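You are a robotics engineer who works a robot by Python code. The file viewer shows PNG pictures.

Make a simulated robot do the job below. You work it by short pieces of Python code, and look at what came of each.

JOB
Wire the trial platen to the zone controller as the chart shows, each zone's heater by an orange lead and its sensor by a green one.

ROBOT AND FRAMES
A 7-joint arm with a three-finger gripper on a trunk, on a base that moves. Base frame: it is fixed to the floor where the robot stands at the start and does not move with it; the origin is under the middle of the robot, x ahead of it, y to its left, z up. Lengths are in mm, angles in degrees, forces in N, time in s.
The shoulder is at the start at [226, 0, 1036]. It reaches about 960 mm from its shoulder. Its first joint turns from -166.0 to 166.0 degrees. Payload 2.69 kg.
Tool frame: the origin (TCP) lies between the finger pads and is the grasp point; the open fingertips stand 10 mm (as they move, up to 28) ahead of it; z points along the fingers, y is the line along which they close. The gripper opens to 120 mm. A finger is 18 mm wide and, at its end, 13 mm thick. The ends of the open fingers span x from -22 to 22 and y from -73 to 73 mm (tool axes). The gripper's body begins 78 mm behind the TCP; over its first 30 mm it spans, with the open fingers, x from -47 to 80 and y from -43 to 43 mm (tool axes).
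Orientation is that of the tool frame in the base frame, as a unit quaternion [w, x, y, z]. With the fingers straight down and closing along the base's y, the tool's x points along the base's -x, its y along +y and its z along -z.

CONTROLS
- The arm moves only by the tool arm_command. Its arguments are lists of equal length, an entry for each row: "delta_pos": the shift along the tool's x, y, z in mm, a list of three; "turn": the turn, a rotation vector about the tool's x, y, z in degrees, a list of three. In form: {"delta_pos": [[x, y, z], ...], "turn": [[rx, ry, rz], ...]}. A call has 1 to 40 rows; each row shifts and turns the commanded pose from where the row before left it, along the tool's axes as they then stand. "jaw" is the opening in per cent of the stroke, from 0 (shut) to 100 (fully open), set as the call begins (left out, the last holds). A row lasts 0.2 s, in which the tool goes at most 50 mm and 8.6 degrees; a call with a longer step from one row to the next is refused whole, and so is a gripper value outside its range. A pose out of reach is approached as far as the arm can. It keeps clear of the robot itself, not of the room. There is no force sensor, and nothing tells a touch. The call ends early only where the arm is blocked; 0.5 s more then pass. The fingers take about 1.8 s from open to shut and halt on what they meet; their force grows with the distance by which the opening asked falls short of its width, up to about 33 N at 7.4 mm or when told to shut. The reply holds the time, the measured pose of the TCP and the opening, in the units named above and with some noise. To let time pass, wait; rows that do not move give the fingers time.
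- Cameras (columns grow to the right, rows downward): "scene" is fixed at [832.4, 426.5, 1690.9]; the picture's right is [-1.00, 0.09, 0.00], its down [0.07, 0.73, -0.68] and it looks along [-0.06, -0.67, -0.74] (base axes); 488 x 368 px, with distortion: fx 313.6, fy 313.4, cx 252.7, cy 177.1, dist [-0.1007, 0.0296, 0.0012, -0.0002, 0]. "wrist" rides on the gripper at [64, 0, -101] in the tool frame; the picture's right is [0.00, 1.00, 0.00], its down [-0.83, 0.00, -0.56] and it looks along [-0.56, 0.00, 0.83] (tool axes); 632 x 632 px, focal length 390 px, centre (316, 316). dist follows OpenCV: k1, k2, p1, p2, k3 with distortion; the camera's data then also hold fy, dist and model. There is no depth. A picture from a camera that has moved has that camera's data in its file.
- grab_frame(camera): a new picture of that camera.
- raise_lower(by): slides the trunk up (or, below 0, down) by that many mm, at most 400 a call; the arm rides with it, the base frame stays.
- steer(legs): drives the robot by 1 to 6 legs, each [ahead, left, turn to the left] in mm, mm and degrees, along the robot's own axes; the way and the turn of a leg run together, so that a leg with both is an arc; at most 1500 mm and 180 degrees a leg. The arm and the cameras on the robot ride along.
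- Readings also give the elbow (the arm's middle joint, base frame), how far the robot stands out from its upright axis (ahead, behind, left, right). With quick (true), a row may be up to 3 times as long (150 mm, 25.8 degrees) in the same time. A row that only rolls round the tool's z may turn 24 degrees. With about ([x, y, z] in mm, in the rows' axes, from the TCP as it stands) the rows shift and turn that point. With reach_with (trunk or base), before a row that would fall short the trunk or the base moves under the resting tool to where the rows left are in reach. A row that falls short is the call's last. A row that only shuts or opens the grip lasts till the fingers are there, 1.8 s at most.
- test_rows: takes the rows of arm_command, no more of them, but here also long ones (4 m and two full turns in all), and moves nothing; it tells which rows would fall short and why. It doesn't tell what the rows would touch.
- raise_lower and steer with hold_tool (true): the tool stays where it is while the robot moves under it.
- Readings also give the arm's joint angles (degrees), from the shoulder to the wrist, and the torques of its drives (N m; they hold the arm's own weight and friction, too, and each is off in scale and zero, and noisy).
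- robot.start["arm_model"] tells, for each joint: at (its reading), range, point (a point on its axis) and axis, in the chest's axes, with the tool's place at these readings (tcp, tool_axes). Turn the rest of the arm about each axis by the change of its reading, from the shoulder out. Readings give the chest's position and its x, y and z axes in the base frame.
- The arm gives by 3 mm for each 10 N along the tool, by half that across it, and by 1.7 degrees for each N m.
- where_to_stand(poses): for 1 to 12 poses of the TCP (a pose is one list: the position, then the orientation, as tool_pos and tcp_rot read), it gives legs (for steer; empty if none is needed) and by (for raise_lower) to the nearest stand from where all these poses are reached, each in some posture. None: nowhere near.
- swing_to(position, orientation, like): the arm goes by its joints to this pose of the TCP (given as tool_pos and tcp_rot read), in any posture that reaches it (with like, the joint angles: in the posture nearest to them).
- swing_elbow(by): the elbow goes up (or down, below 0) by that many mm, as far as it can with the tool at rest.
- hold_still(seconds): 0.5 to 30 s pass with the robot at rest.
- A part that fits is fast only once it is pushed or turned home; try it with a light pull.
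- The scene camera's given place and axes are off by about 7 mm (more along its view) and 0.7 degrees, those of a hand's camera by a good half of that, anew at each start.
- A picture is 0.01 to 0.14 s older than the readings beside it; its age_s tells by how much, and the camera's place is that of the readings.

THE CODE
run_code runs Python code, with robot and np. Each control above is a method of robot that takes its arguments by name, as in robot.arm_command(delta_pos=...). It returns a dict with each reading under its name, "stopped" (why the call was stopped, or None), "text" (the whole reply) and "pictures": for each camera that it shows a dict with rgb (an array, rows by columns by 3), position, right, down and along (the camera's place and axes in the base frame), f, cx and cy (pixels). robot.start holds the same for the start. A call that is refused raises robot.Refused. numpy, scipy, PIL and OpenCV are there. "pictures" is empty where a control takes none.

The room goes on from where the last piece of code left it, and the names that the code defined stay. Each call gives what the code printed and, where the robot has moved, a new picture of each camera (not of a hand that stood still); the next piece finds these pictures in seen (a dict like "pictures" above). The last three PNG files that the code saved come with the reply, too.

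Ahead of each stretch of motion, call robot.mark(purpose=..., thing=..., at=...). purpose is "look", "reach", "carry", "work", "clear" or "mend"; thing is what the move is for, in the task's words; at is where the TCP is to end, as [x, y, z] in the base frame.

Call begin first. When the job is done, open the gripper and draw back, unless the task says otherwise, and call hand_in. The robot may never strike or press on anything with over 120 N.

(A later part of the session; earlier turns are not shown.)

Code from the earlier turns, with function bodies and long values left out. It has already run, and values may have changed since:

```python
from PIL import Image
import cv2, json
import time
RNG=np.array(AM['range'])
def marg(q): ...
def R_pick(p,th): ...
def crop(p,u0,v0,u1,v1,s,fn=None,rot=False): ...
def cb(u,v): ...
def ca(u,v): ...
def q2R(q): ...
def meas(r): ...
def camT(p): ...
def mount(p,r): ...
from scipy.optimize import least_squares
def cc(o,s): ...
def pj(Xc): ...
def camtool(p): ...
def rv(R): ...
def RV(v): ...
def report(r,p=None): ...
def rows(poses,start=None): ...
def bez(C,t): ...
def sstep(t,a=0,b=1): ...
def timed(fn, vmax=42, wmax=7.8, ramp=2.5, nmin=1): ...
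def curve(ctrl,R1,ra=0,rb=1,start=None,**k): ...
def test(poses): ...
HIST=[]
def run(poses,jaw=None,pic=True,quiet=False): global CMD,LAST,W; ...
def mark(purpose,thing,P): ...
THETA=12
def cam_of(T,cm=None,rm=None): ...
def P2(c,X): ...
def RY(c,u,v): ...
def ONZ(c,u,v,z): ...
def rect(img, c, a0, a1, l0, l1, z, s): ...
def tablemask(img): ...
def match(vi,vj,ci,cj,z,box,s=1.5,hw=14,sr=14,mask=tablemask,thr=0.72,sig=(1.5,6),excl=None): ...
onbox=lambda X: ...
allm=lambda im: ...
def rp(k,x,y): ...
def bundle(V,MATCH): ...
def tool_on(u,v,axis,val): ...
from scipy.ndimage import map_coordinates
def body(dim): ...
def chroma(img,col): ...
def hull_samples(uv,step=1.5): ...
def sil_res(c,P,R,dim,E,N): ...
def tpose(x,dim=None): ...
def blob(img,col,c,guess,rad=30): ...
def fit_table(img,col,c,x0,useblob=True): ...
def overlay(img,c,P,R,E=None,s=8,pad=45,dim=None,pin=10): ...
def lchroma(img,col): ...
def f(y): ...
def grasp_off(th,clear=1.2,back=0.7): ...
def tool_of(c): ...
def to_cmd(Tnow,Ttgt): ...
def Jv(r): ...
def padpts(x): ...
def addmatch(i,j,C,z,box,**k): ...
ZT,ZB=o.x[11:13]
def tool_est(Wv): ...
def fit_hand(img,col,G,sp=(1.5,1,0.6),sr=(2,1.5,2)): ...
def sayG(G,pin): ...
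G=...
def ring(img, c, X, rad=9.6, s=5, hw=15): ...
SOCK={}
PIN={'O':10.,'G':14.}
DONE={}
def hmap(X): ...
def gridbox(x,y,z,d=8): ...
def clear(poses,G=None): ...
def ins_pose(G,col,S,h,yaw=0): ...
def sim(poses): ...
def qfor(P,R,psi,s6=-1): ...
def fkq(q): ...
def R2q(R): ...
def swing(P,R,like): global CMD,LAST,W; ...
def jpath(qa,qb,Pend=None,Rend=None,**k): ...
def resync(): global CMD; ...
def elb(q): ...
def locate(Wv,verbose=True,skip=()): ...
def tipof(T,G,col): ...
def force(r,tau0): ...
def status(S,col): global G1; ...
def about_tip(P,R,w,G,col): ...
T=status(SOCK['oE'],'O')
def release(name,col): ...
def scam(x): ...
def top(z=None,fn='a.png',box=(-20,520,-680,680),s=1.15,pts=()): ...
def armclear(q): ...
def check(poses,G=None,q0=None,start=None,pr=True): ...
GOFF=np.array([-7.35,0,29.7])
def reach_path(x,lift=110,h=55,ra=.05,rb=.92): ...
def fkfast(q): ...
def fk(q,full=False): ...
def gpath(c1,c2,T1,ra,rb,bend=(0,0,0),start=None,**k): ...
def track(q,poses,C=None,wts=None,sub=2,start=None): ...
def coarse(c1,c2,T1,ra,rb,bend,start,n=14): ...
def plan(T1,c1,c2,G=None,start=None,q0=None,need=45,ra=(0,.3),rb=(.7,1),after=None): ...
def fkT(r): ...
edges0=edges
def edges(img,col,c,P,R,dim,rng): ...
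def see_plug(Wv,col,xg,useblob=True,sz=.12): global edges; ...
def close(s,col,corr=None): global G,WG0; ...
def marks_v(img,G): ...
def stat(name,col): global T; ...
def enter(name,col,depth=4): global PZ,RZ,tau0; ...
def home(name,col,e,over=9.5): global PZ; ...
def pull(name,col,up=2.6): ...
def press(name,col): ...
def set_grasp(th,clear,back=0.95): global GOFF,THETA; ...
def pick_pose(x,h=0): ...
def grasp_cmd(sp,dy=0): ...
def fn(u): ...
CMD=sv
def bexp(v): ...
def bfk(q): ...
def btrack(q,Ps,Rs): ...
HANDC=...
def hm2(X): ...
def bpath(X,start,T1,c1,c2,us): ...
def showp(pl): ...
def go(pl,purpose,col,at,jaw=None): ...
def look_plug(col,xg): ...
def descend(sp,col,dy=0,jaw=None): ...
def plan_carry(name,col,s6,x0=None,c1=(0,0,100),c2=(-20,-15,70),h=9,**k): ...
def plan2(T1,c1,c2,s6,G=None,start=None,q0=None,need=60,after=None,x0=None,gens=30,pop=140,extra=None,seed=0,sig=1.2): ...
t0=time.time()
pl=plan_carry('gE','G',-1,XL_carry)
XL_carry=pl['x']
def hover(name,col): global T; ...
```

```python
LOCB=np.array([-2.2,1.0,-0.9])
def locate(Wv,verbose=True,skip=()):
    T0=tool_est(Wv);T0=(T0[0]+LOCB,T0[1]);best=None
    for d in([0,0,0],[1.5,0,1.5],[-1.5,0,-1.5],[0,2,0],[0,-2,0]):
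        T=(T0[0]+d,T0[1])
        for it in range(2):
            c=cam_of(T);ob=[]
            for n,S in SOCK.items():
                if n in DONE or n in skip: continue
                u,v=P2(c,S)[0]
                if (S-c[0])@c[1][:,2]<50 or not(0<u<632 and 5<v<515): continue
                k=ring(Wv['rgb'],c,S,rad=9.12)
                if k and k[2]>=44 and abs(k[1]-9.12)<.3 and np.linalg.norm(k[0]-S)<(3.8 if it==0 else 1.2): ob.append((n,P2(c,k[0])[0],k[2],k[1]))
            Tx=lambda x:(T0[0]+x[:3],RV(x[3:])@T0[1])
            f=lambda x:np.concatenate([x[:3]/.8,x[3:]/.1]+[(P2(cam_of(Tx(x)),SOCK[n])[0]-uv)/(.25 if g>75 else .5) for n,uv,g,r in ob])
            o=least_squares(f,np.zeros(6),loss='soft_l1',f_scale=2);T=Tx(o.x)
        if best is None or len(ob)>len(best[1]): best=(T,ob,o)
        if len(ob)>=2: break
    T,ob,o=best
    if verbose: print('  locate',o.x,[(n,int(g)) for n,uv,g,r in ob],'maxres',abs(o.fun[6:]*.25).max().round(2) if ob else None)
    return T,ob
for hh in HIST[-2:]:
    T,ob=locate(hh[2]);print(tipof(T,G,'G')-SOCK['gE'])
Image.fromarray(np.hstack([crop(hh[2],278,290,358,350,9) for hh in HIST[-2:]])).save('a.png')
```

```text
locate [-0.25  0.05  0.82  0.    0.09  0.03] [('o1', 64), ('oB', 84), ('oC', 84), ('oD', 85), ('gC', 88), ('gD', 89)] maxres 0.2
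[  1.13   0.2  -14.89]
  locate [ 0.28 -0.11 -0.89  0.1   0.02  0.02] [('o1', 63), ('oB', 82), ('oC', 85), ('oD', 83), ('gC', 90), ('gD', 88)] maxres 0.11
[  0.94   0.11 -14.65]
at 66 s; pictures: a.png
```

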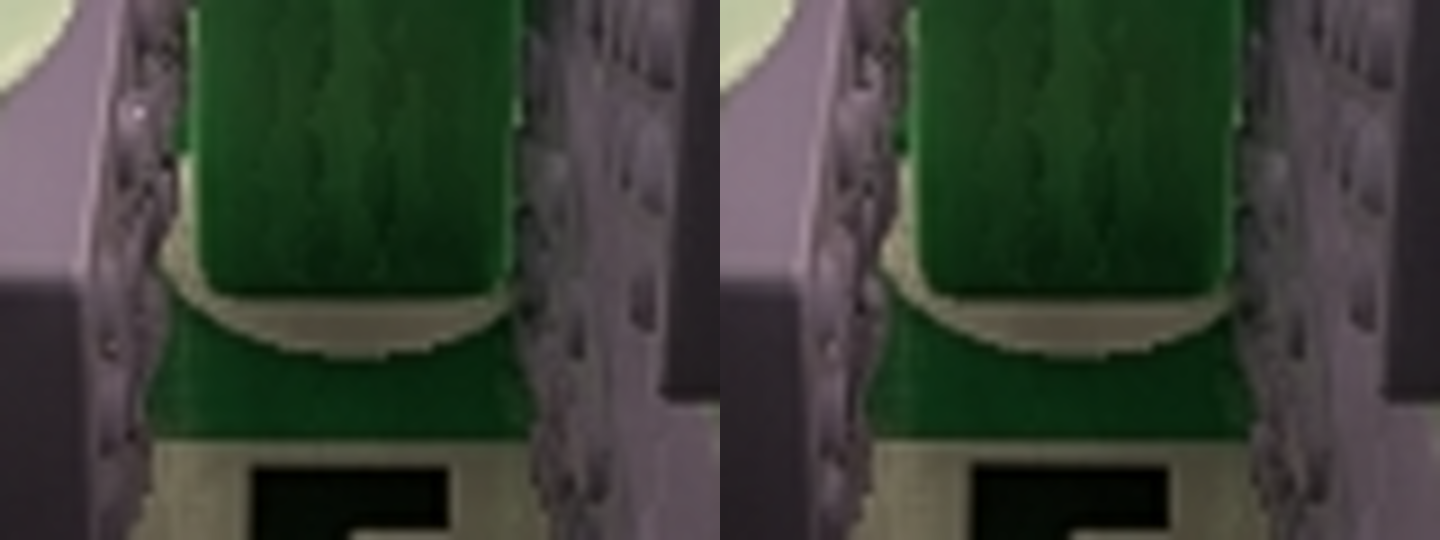

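```python
def depth(e): return e[2]+0.85*e[0]
def press(name,col):
    e,Fo=enter(name,col)
    if e[2]>-1.2 or np.hypot(*e[:2])>1.9: print('NOT ENTERED');return False
    e1,Fo=home(name,col,e);print('  depth %.2f'%depth(e1))
    if depth(e1)>-PIN[col]+.6: print('NOT HOME');return False
    e2,Fo=pull(name,col,3.0);Image.fromarray(np.hstack([crop(hh[2],268,225,368,345,6) for hh in HIST[-2:]])).save('a.png')
    ok=abs(depth(e2)-depth(e1))<.5 and Fo[2]<-1.2;print('HOLDS' if ok else 'CHECK','depth %.2f'%depth(e2));return ok
release('gE','G')
Sn=top();crop(Sn,190,70,330,200,9,'b.png')
```

```text
t 68.2 stop None w 21.4 cmd [306.24  48.88 934.9 ] q [-77.6, 108.6, 112.9, 139.6, 14.3, -60.3, 60.4] chestz 1036.3
   pos [-0.49 -1.41  1.1 ] [0.23 0.21 0.06] | fk [-1.05 -1.67  0.69] [0.19 0.12 0.08] | cam [-2.74 -0.87  1.74] [-0.14  0.24  0.09]
at 68 s; pictures: scene, wrist, a.png, b.png
```

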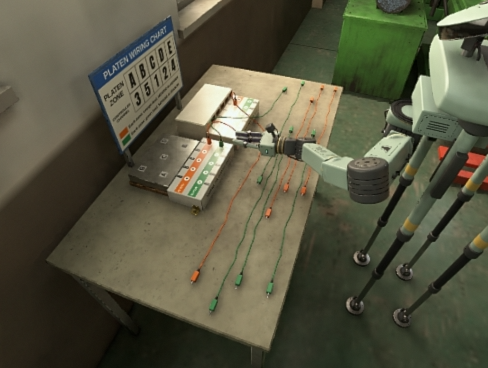

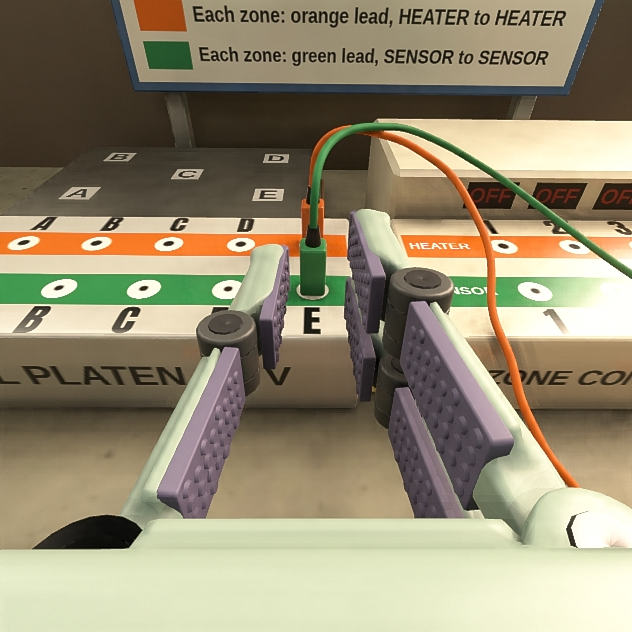

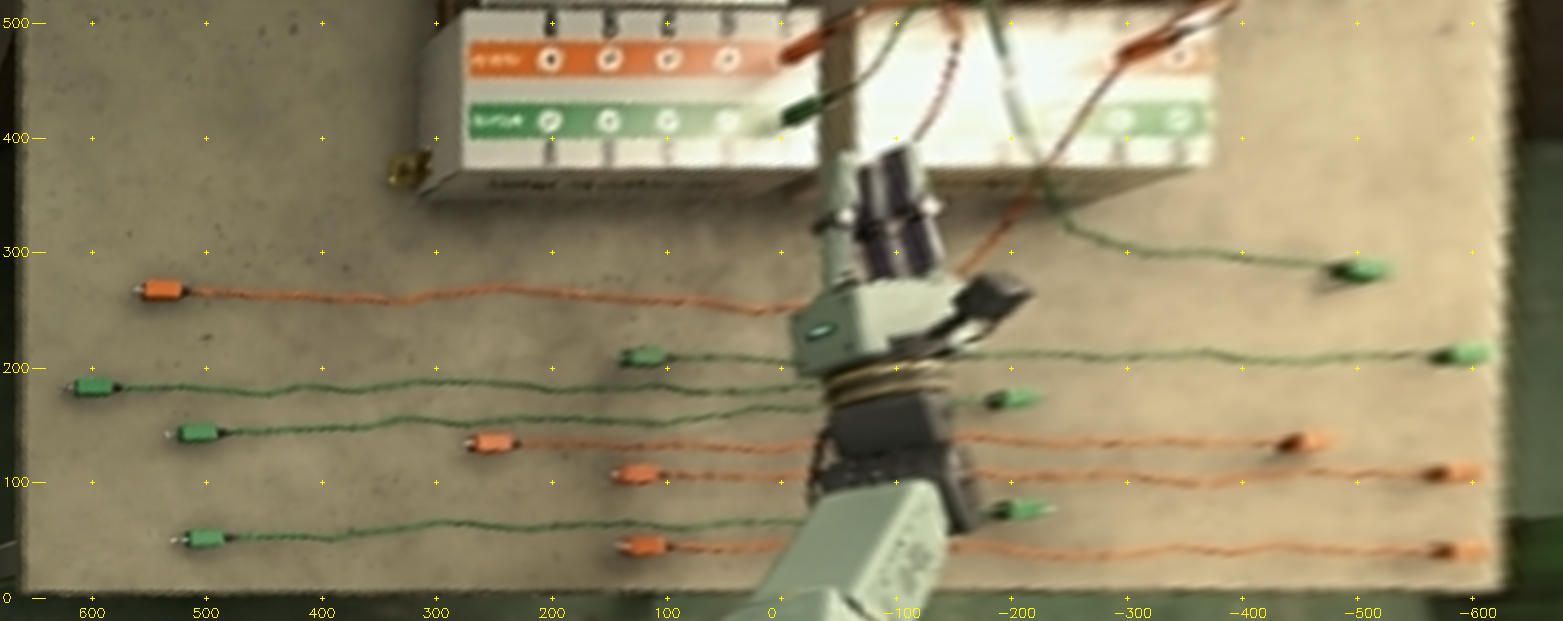

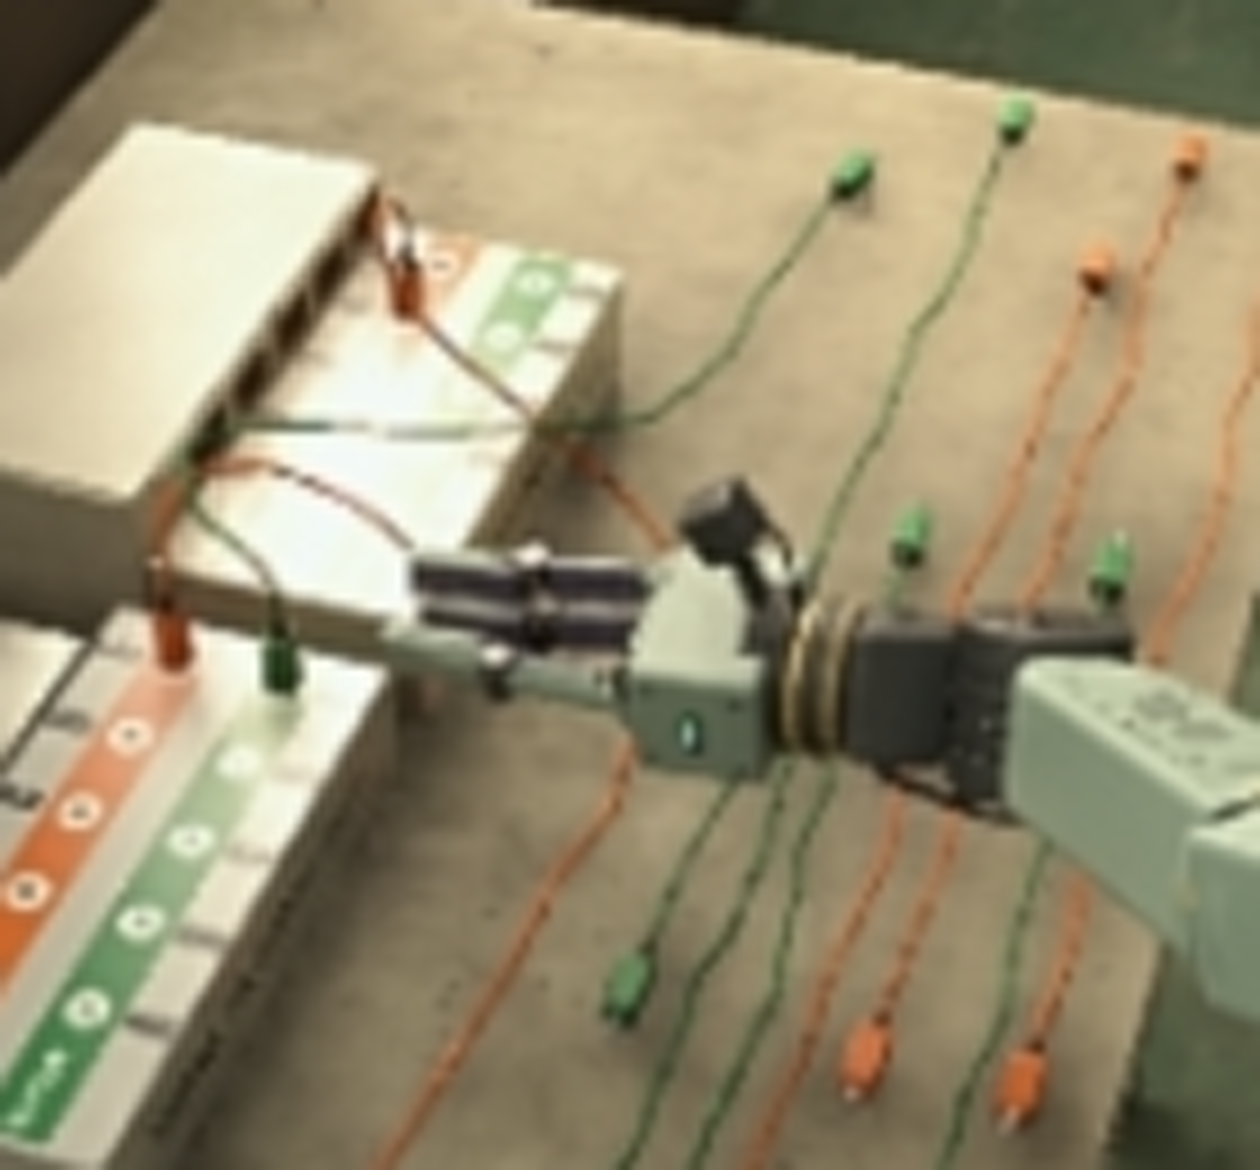

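```python
set_grasp(12,2.3,0.9)
def grasp_cmd(sp,dy=0):
    R=R_pick(sp['R'][:,0],THETA);return to_cmd(sp['T'],(sp['P']-R@(GOFF+[0.5,dy,0]),R))
xg=[284,-503,-95]
pl=plan2(pick_pose(xg,50),[-30,0,70],[0,0,70],-1,after=pick_pose(xg)[0],need=70)
if go(pl,'reach','G',pick_pose(xg)[0]): sp=look_plug('G',xg)
XR_reach=pl['x']
```

```text
grasp 12 [-7.28  0.   29.72]
cost 22.1 [-1.3 -0.5  1.7  0.8 -0.3 -1.3  1.3 -0.4  0.1 -0.2  0.2 -0.5 -0.2]
rows 18 hand [86, 100, 111, 100, 87, 79, 75, 73, 70, 66, 65, 99, 97, 94, 87, 76, 61, 52] arm 70 margin 6 minq6 60 maxstep 14 end [  10.   97.   86.   58. -100.  -87.   27.] elbz 1085
robust [(1, 5, 70), (1, 5, 70), (1, 1, 70)] nv [ 0.25  0.57  0.31  0.    0.11 -0.15 -0.69]
t 72.2 stop None w 21.4 cmd [ 285.16 -489.75  903.08] q [10.0, 92.9, 78.0, 57.9, -91.6, -90.8, 26.4] chestz 1036.1
   pos [-1.46 -0.88 -1.38] [-0.08  0.02  0.1 ] | fk [-1.11 -1.23 -0.27] [-0.21  0.06  0.12] | cam [-0.96  0.41  0.42] [-0.19  0.02  0.31]
  dq [ 0. -4. -8.  0.  8. -4. -1.]
  plug at [ 282.43 -502.92  -98.95] free dz [-3.5, -2.3] n 112 rms [0.34, 0.7] in tool [ 4.25 -0.51 78.41] yaw -4.1
at 72 s; pictures: scene, wrist, a.png
```

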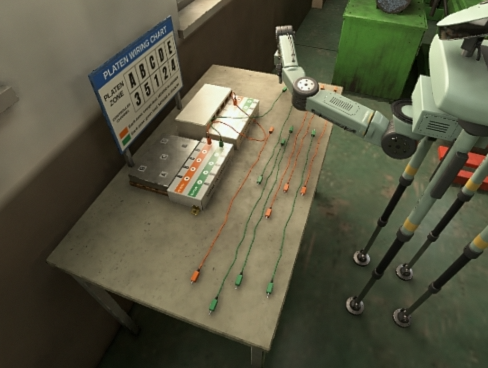

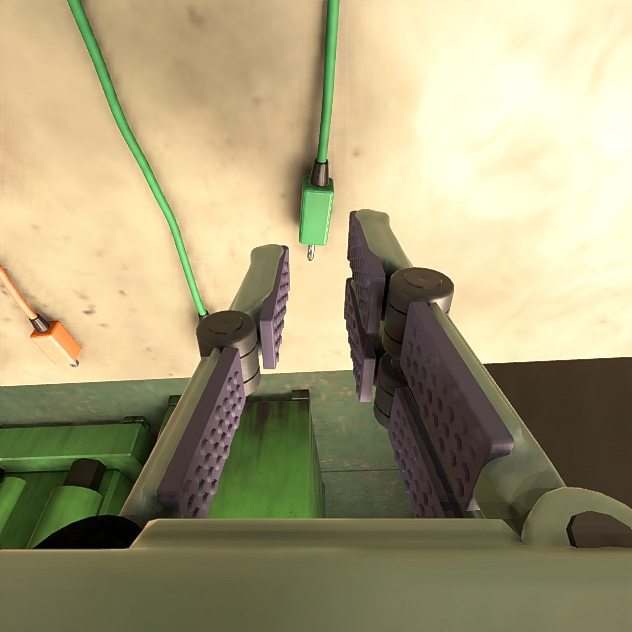

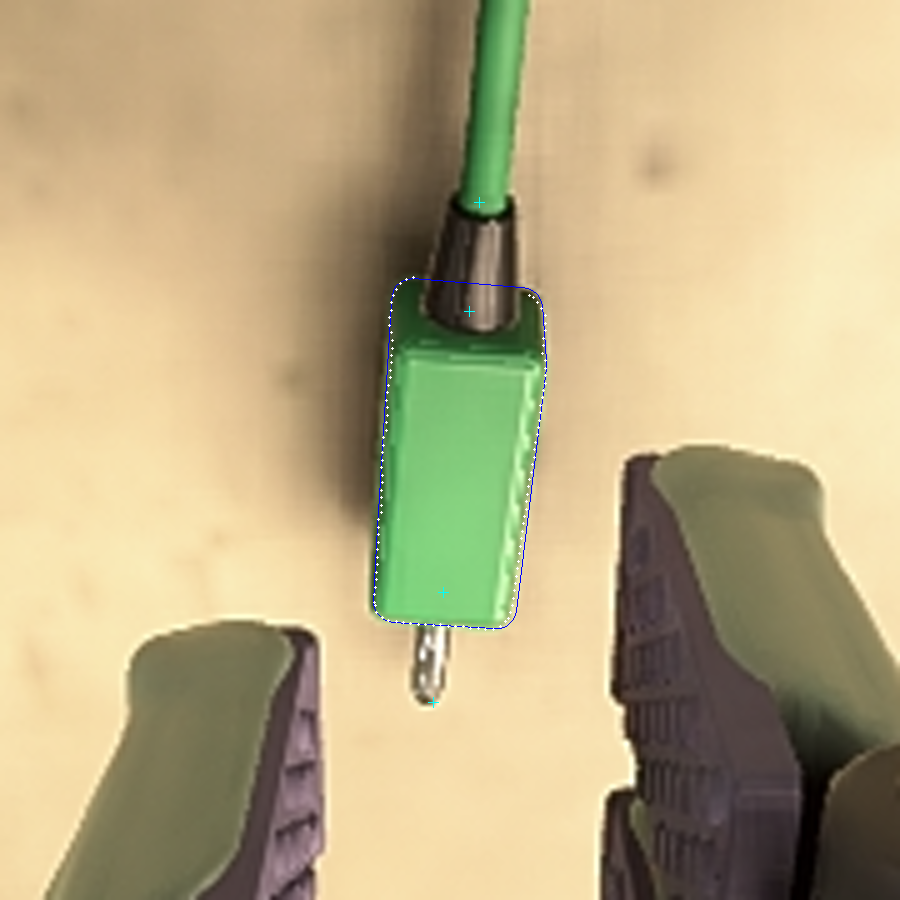

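```python
edges00=edges0
def edges0(img,col,c,P,R,dim,rng):
    E,N=edges00(img,col,c,P,R,dim,rng)
    return (E+N*(0.25 if col=='G' else 0),N) if len(E) else (E,N)
edges=edges0
def grip(sp,col,dy=0):
    s=descend(sp,col,dy);off=s['G'][0]-GOFF;ds=-off@s['G'][1][:,0]
    if np.linalg.norm(off)>4 or s['rms']>.6: print('LOOK FIRST');return s,False
    need=abs(ds)>.85 or off[2]>1.5 or abs(off[1])>2.2
    close(s,col,[off[0]+.2*np.sign(off[0]),off[1],max(off[2]-.4,-.8)] if need else None)
    return s,13<LAST['gripper_width']<14.8
s2,ok=grip(sp,'G')
if ok: pl=plan_carry('g4','G',-1,c2=(-70,35,70));showp(pl)
```

```text
t 73.4 stop None w 21.4 cmd [ 285.57 -489.37  853.19] q [9.9, 88.5, 79.0, 58.1, -89.1, -88.5, 31.4] chestz 1036.1
   pos [ 0.07 -1.14  0.61] [ 0.1   0.18 -0.13] | fk [-0.22 -1.18 -0.62] [ 0.05  0.09 -0.07] | cam [-1.48  0.09  1.12] [0.05 0.09 0.16]
  plug at [ 282.27 -502.49 -100.11] free dz [-0.9, -1.1] n 131 rms [0.33, 0.47] in tool [-6.46 -0.89 30.09] yaw -1.0
  off [ 0.82 -0.89  0.37] [-0.58, 22.09, -8.96, 1.45, -0.16, 0.56, -0.09] [-613.0, 0.0]
  width 14.1 dx [-0.11 -0.03  0.14 -0.25 -0.16 -0.09] sd 0.26
  plug [-6.38 -0.03 29.93] pitch 11.63 yaw -0.09 roll 0.25 tip [-34.79  -0.07  35.77]
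  plug [-6.32 -0.04 29.87] pitch 11.39 yaw -0.15 roll 0.42 tip [-34.75  -0.12  35.59]
  back 0.0
cost 18.9 [-1.  -1.1  0.9  0.7 -1.  -1.2  1.2  0.  -0.2 -0.3 -0.5  1.   0.2]
rows 18 hand [8, 27, 38, 46, 52, 58, 64, 70, 36, 34, 33, 28, 29, 22, 23, 23, 14, 9] arm 76 margin 12 minq6 84 maxstep 9 end [-26. 110. 113. 122. -17. -84.  61.] elbz 1149
robust [(1, 13, 75), (1, 15, 75), (1, 8, 75)] nv [-0.07  0.34  0.62 -0.   -0.62  0.34 -0.01]
[[  10   89   79   58  -89  -89   31  286 -488  862  -99  -78]
 [   9   91   79   60  -89  -91   33  289 -476  882  -88  -80]
 [   6   94   80   64  -87  -93   37  294 -455  896  -57  -82]
 [   4   95   82   69  -85  -94   41  299 -433  905  -24  -81]
 [   0   97   83   74  -83  -95   45  304 -407  913   -6  -78]
 [  -4   99   84   80  -81  -95   50  310 -379  921    3  -74]
 [  -8  100   84   86  -79  -94   54  314 -350  927    6  -69]
 [ -13  102   85   93  -76  -93   58  318 -322  933    7  -64]
 [ -17  103   86   99  -72  -92   61  322 -299  938    8  -59]
 [ -20  105   88  105  -68  -90   63  324 -280  942    7  -53]
 [ -23  106   90  110  -62  -88   63  326 -265  944    7  -47]
 [ -25  108   92  114  -56  -87   64  329 -253  946    6  -40]
 [ -27  109   95  118  -49  -86   64  331 -242  948    5  -34]
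 [ -28  110   98  122  -41  -85   63  334 -234  948    4  -28]
 [ -29  111  103  124  -33  -85   62  337 -226  948    3  -21]
 [ -28  112  108  126  -24  -85   62  343 -221  945    1  -15]
 [ -27  111  112  124  -17  -85   61  355 -221  935    0  -12]
 [ -26  110  113  122  -17  -84   61  361 -223  929    0  -12]]
at 74 s; pictures: scene, wrist, a.png
```

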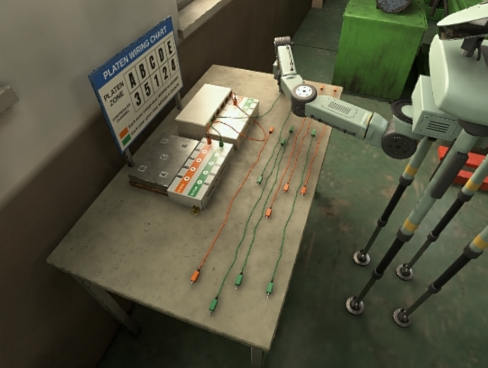

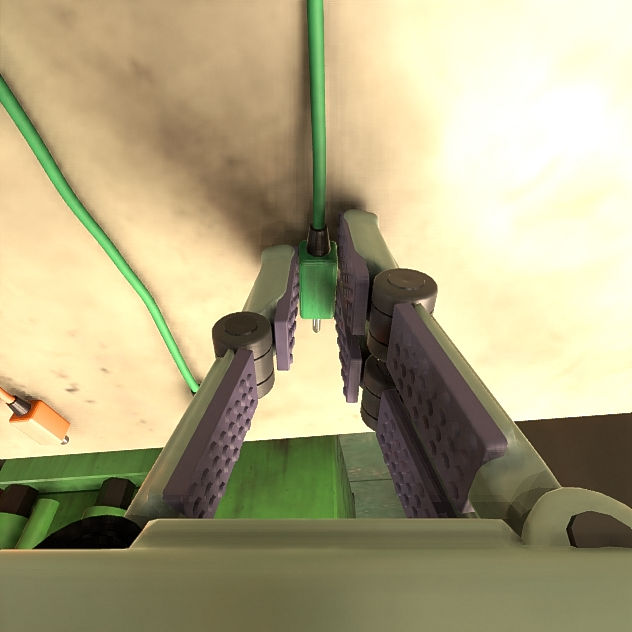

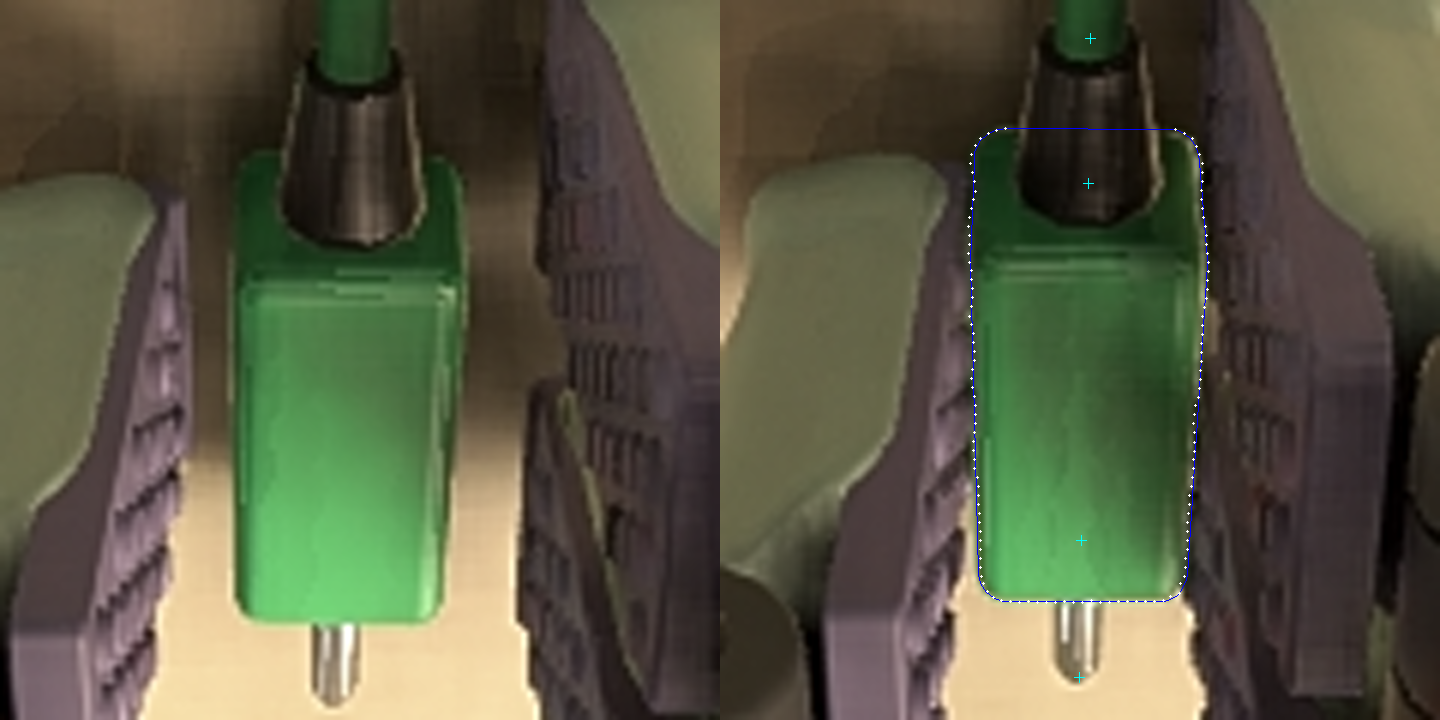

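```python
def via(pt,w=.15): 
    pt=np.array(pt,float);return lambda P,R,q:w*np.clip(np.linalg.norm(P-pt,axis=2).min(1)-15,0,None)
pl=plan_carry('g4','G',-1,c2=(-90,50,60),extra=via([265,-215,965]));showp(pl)
XR_carry=pl['x']
if go(pl,'carry','G',pl['T'][0]): e=hover('g4','G')
```

```text
cost 19.9 [-0.9  0.5 -1.   1.6 -0.4 -1.3  1.5  0.1 -0.3 -0.4 -0.5  1.2  0.2]
rows 18 hand [8, 28, 42, 53, 63, 73, 82, 89, 92, 93, 94, 94, 94, 94, 92, 25, 13, 9] arm 76 margin 12 minq6 85 maxstep 11 end [-27. 109. 112. 122. -16. -85.  62.] elbz 1142
robust [(1, 8, 75), (1, 12, 75), (1, 7, 75)] nv [-0.07  0.34  0.62 -0.   -0.62  0.34 -0.01]
[[  10   89   79   59  -89  -89   31  285 -488  862  -99  -78]
 [   8   91   79   63  -89  -91   32  282 -473  883  -87  -81]
 [   4   94   80   70  -87  -94   34  277 -448  900  -53  -82]
 [   0   96   81   78  -86  -95   36  271 -421  913  -20  -81]
 [  -4   98   81   85  -85  -97   39  266 -390  924   -2  -77]
 [  -9  100   81   93  -84  -98   43  262 -354  935    5  -73]
 [ -15  102   81  101  -82  -98   48  260 -315  945    8  -69]
 [ -21  103   80  107  -80  -97   53  260 -282  953    8  -64]
 [ -25  105   81  113  -75  -96   57  264 -257  958    8  -58]
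 [ -28  106   82  118  -70  -94   60  268 -240  960    7  -52]
 [ -31  107   84  122  -64  -93   61  274 -228  962    7  -46]
 [ -32  109   87  126  -57  -91   62  281 -219  962    6  -39]
 [ -33  110   91  129  -49  -90   63  288 -212  961    5  -32]
 [ -33  111   96  131  -40  -89   63  298 -208  959    4  -26]
 [ -33  112  101  131  -30  -88   62  310 -206  956    2  -19]
 [ -31  112  108  129  -20  -87   62  332 -210  946    0  -13]
 [ -28  110  111  124  -17  -85   62  354 -219  934    0  -12]
 [ -27  109  112  122  -16  -85   62  361 -223  929    0  -12]]
t 78.4 stop None w 14.1 cmd [ 361.39 -223.17  928.97] q [-29.1, 104.3, 108.1, 122.5, -13.7, -86.2, 67.7] chestz 1037.1
   pos [ 0.33 -0.25 -0.07] [ 0.25 -0.21 -0.13] | fk [0.13 0.88 1.82] [ 0.23 -0.2   0.02] | cam [-1.85  0.54  2.29] [-0.06 -0.07 -0.05]
  dq [-2. -5. -3.  0.  3. -1.  5.]
  locate [-0.   -0.3  -0.84 -0.03  0.03 -0.01] [('o1', 86), ('o2', 64), ('o3', 90), ('g2', 90), ('g3', 49), ('g4', 83)] maxres 0.17
  tip-socket [-1.28  0.1   8.91] axis [ 0.  0. -1.] slip px [-5.35 -0.02]
at 78 s; pictures: scene, wrist, a.png
```

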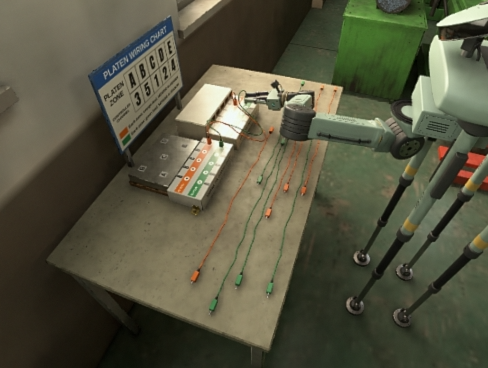

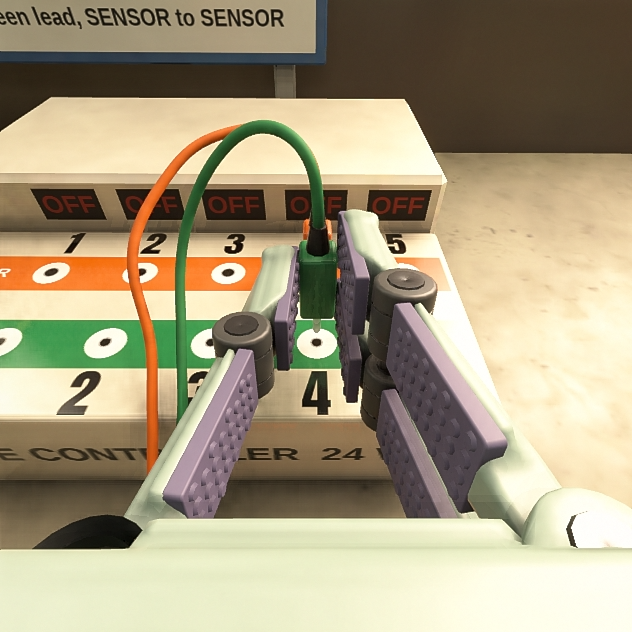

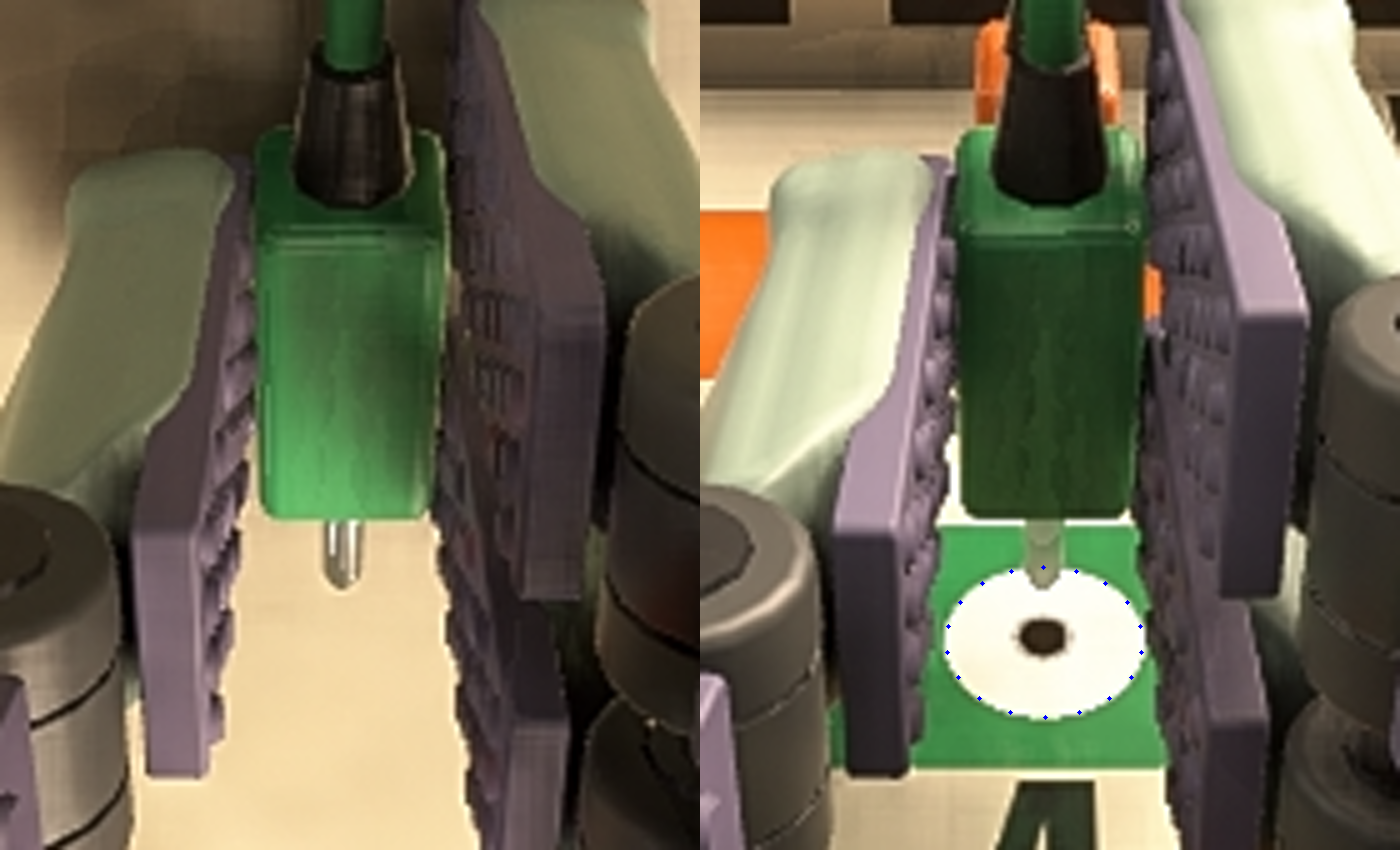

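```python
ok=press('g4','G')
if ok:
    release('g4','G');Sn=top(fn='c.png');crop(Sn,190,70,330,200,9,'b.png')
```

```text
tip-socket [ 0.16 -0.01 -2.78] rings 6 F [1.22 0.05 1.7 ] slip px [-5.36 -0.02] axis [ 0.  0. -1.]
  tip-socket [  0.16  -0.06 -13.85] rings 6 F [-1.89  4.58 17.23] slip px [-5.36  0.04] axis [-0. -0. -1.]
  depth -13.71
  tip-socket [  0.03  -0.12 -13.59] rings 6 F [ 2.17  1.69 -3.54] slip px [-5.36  0.05] axis [-0. -0. -1.]
HOLDS depth -13.56
t 83.4 stop None w 21.1 cmd [ 307.77 -223.17  937.13] q [-29.6, 104.8, 106.5, 131.3, -15.4, -94.1, 66.4] chestz 1038.7
   pos [-1.64  0.69  0.47] [0.1  0.24 0.05] | fk [-0.66  0.73 -1.84] [0.16 0.26 0.02] | cam [-1.79 -0.23  1.77] [-0.16  0.3   0.03]
at 83 s; pictures: scene, wrist, a.png, c.png, b.png
```

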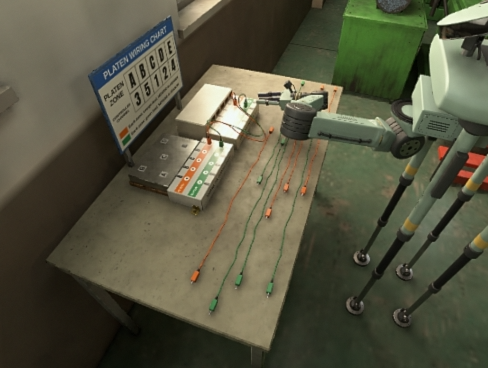

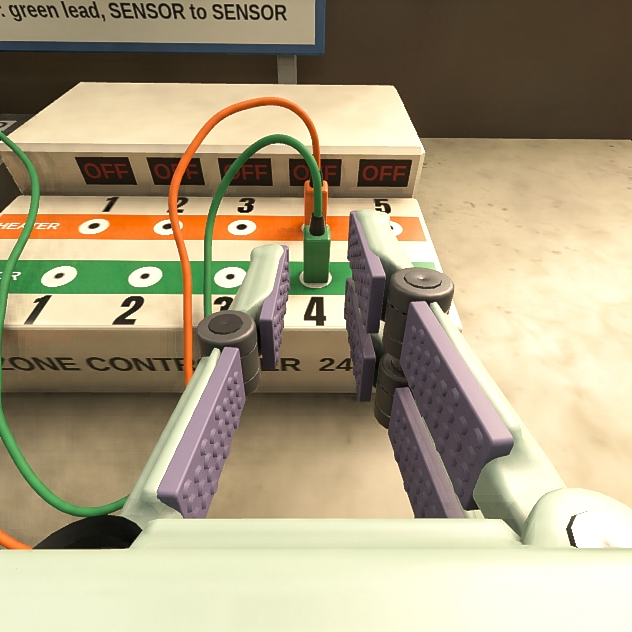

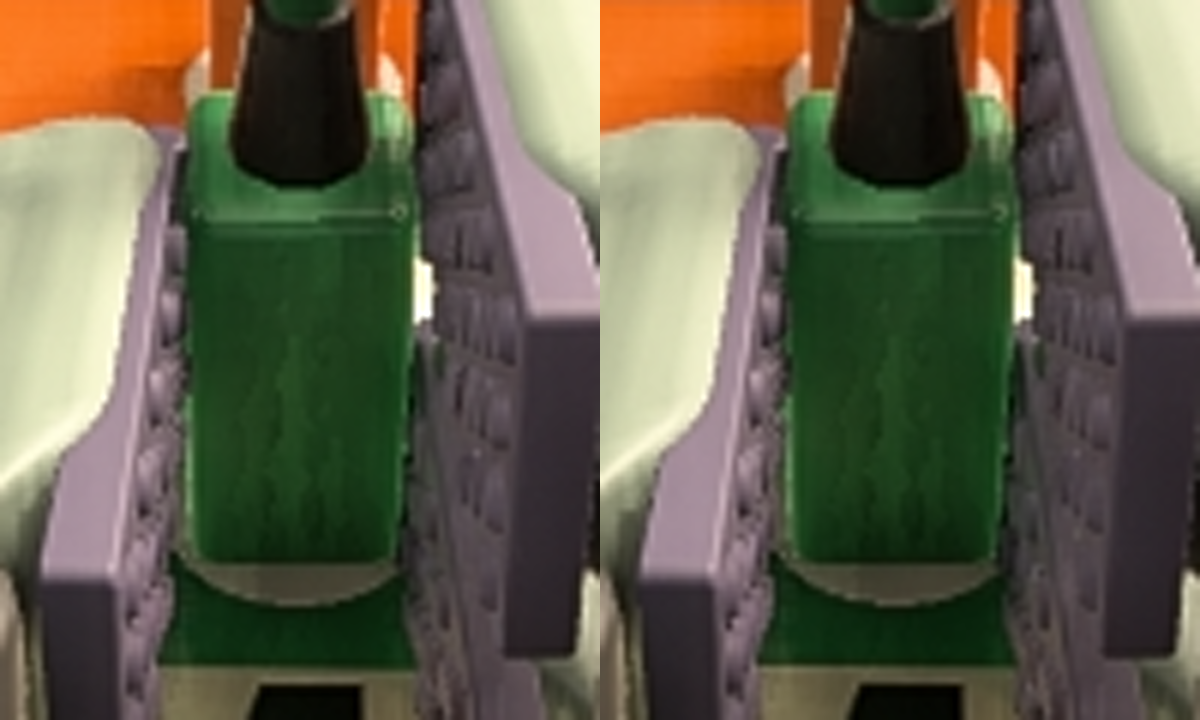

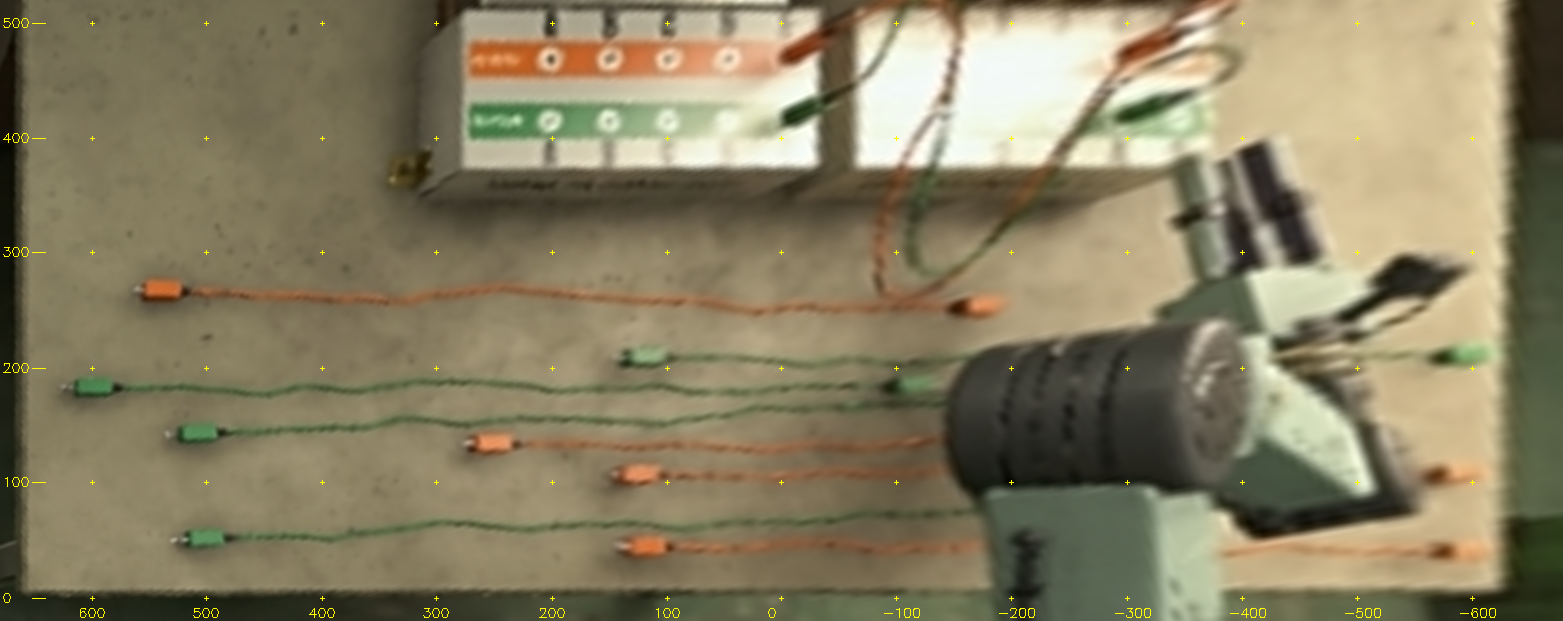

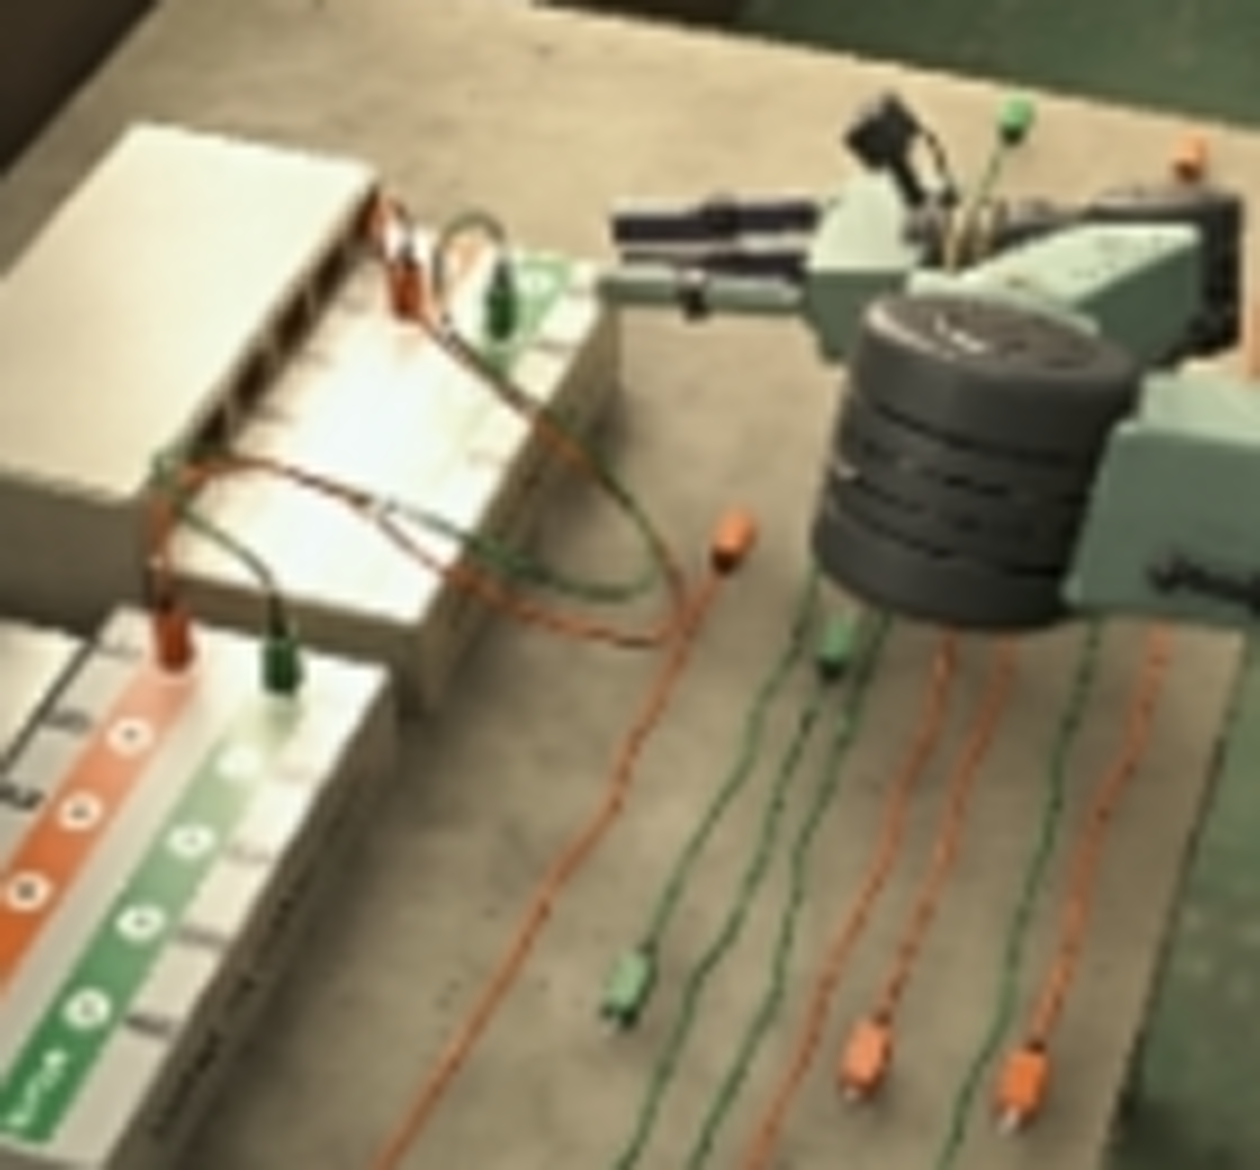

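```python
def seat_height(Wv,name,show=False):
    sv=dict(DONE);DONE.pop(name,None);T,ob=locate(Wv,False,skip=(name,));DONE.update(sv);c=cam_of(T);S=SOCK[name]
    Y=Wv['rgb'].astype(np.float32)@np.array([.299,.587,.114],np.float32);out=[]
    for X in (S+[-6.4,0,0.6],S+[-9.1,0,0]):
        u,v=P2(c,X)[0];t=np.arange(-2.8,2.81,.125);pr=np.mean([map_coordinates(Y,[v+t,np.full_like(t,u+du)],order=1) for du in(-2,-1,0,1,2)],0);g=pr[8:]-pr[:-8];tt=t[4:-4]
        g=g if len(out)==0 else -g;j=g.argmax();w=np.clip(g-.5*g[j],0,None)*(abs(tt-tt[j])<1.3);out.append(w@tt/w.sum())
    sc=P2(c,S+[-6.4,0,1.6])[0][1]-P2(c,S+[-6.4,0,.6])[0][1];u,v=P2(c,S)[0].astype(int)
    return out[0]/sc,out[1]/sc,crop(Wv,u-20,v-20,u+20,v+20,9)
ims=[]
for t_,n in((32.6,'oE'),(49.2,'o4'),(68.2,'gE'),(83.4,'g4')):
    Wv=[x for x in HIST if x[0]['t']==t_][-1][2];sv=dict(DONE)
    a,b,im=seat_height(Wv,n);print(n,'gap %.2f ring %.2f diff %.2f'%(a,b,a-b));ims.append(im)
Image.fromarray(np.hstack(ims)).save('a.png')
```

```text
oE gap 0.46 ring -0.20 diff 0.66
o4 gap 0.15 ring 0.08 diff 0.07
gE gap -0.06 ring -0.15 diff 0.09
g4 gap 0.83 ring 0.18 diff 0.66
at 83 s; pictures: a.png
```

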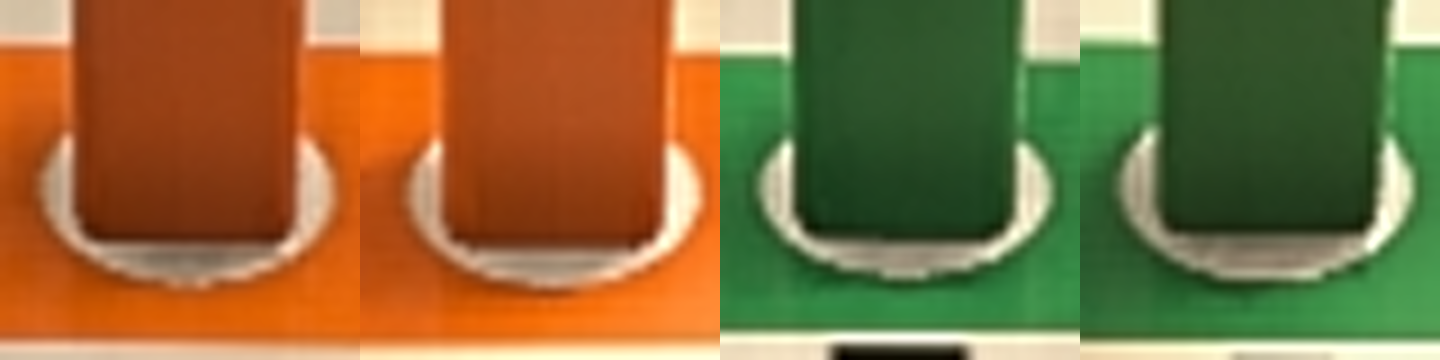

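```python
DONE.pop('g4');T,ob=locate(W,skip=('g4',))
G=(G[0]+G[1][:,0]*1.5,G[1])
Pt,Rt=ins_pose(G,'G',SOCK['g4'],-13.6);Pc,Rc=to_cmd(T,(Pt,Rt))
mark('mend','green lead',Pc)
run(curve([Pc+[-28,0,2],Pc],Rc,vmax=28,ramp=1.8))
T,ob=locate(W,skip=('g4',));e=tipof(T,G,'G')-SOCK['g4'];print(e);crop(W,258,215,378,345,6,'a.png')
```

```text
locate [ 0.88 -0.42  0.56  0.01 -0.01 -0.06] [('o1', 75), ('o2', 63), ('o3', 82), ('g1', 88), ('g2', 81), ('g3', 75)] maxres 0.16
t 84.7 stop None w 21.1 cmd [ 362.72 -223.01  909.05] q [-28.3, 102.0, 110.5, 121.7, -10.9, -86.7, 66.7] chestz 1038.7
   pos [-1.34  0.33  0.35] [0.24 0.19 0.08] | fk [-0.93  0.75 -0.84] [0.3  0.11 0.02] | cam [-1.83  0.64  1.85] [-0.12  0.16  0.04]
  locate [ 0.36 -0.44  0.91  0.02  0.01 -0.06] [('o1', 86), ('o2', 65), ('o3', 87), ('o5', 61), ('g2', 90), ('g3', 63)] maxres 0.16
[ -0.59   0.17 -12.54]
at 85 s; pictures: scene, wrist, a.png
```

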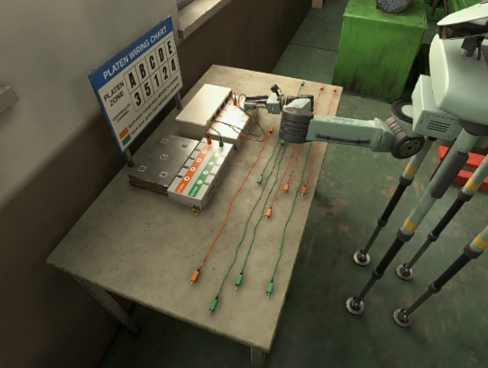

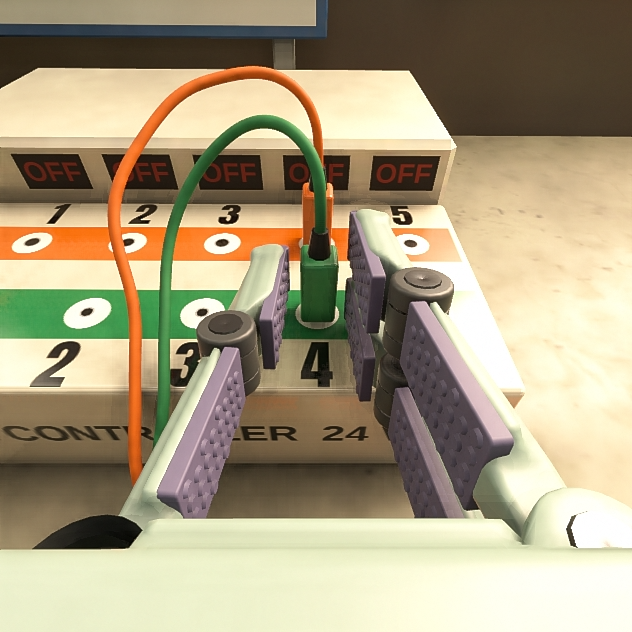

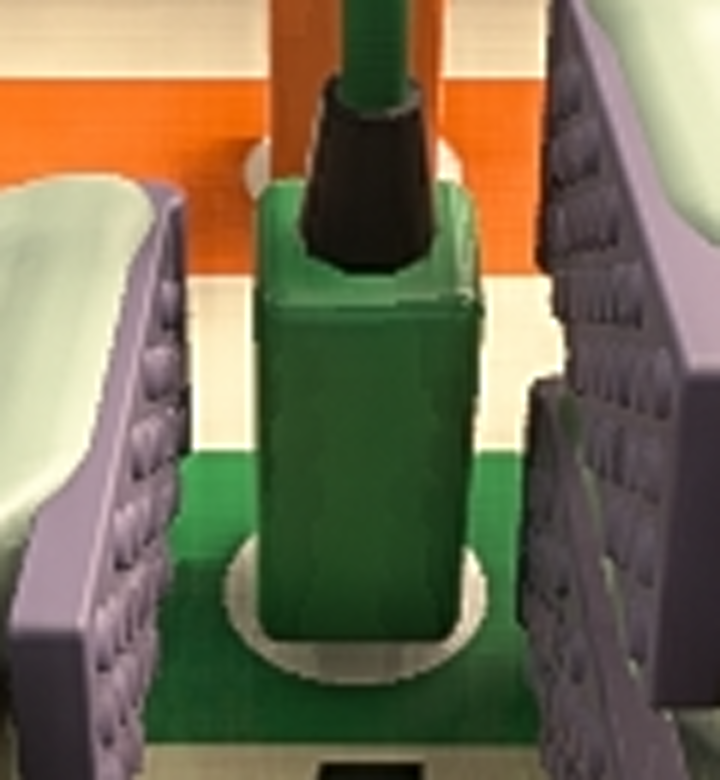

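```python
mark('work','green lead',CMD[0])
run([(CMD[0]+[.4,0,-.6],CMD[1])],pic=False,quiet=True);run([tuple(CMD)],jaw=0,quiet=True);WG0=W;tau0=np.array(LAST['joint torques']);print(LAST['gripper_width'])
e0,_=stat('g4','G');PZ=CMD[0]+[0,0,13.6];RZ=CMD[1]
e1,_=home('g4','G',e0,over=9.5);e2,_=pull('g4','G',3.0);print(depth(e0),depth(e1),depth(e2))
Image.fromarray(np.hstack([crop(hh[2],288,295,348,345,9) for hh in HIST[-3:]])).save('a.png')
```

```text
14.6
  tip-socket [  1.01  -0.4  -13.94] rings 6 F [-0. -0. -0.] slip px [0. 0.] axis [ 0.   -0.01 -1.  ]
  tip-socket [  0.99  -0.4  -14.1 ] rings 6 F [-2.18  0.76 13.43] slip px [-0.01  0.5 ] axis [ 0. -0. -1.]
  tip-socket [  0.86  -0.42 -13.95] rings 6 F [ 2.24 -0.39 -5.57] slip px [0.01 0.57] axis [ 0. -0. -1.]
-13.077594004265677 -13.25343170952425 -13.213635462992405
at 87 s; pictures: scene, wrist, a.png
```

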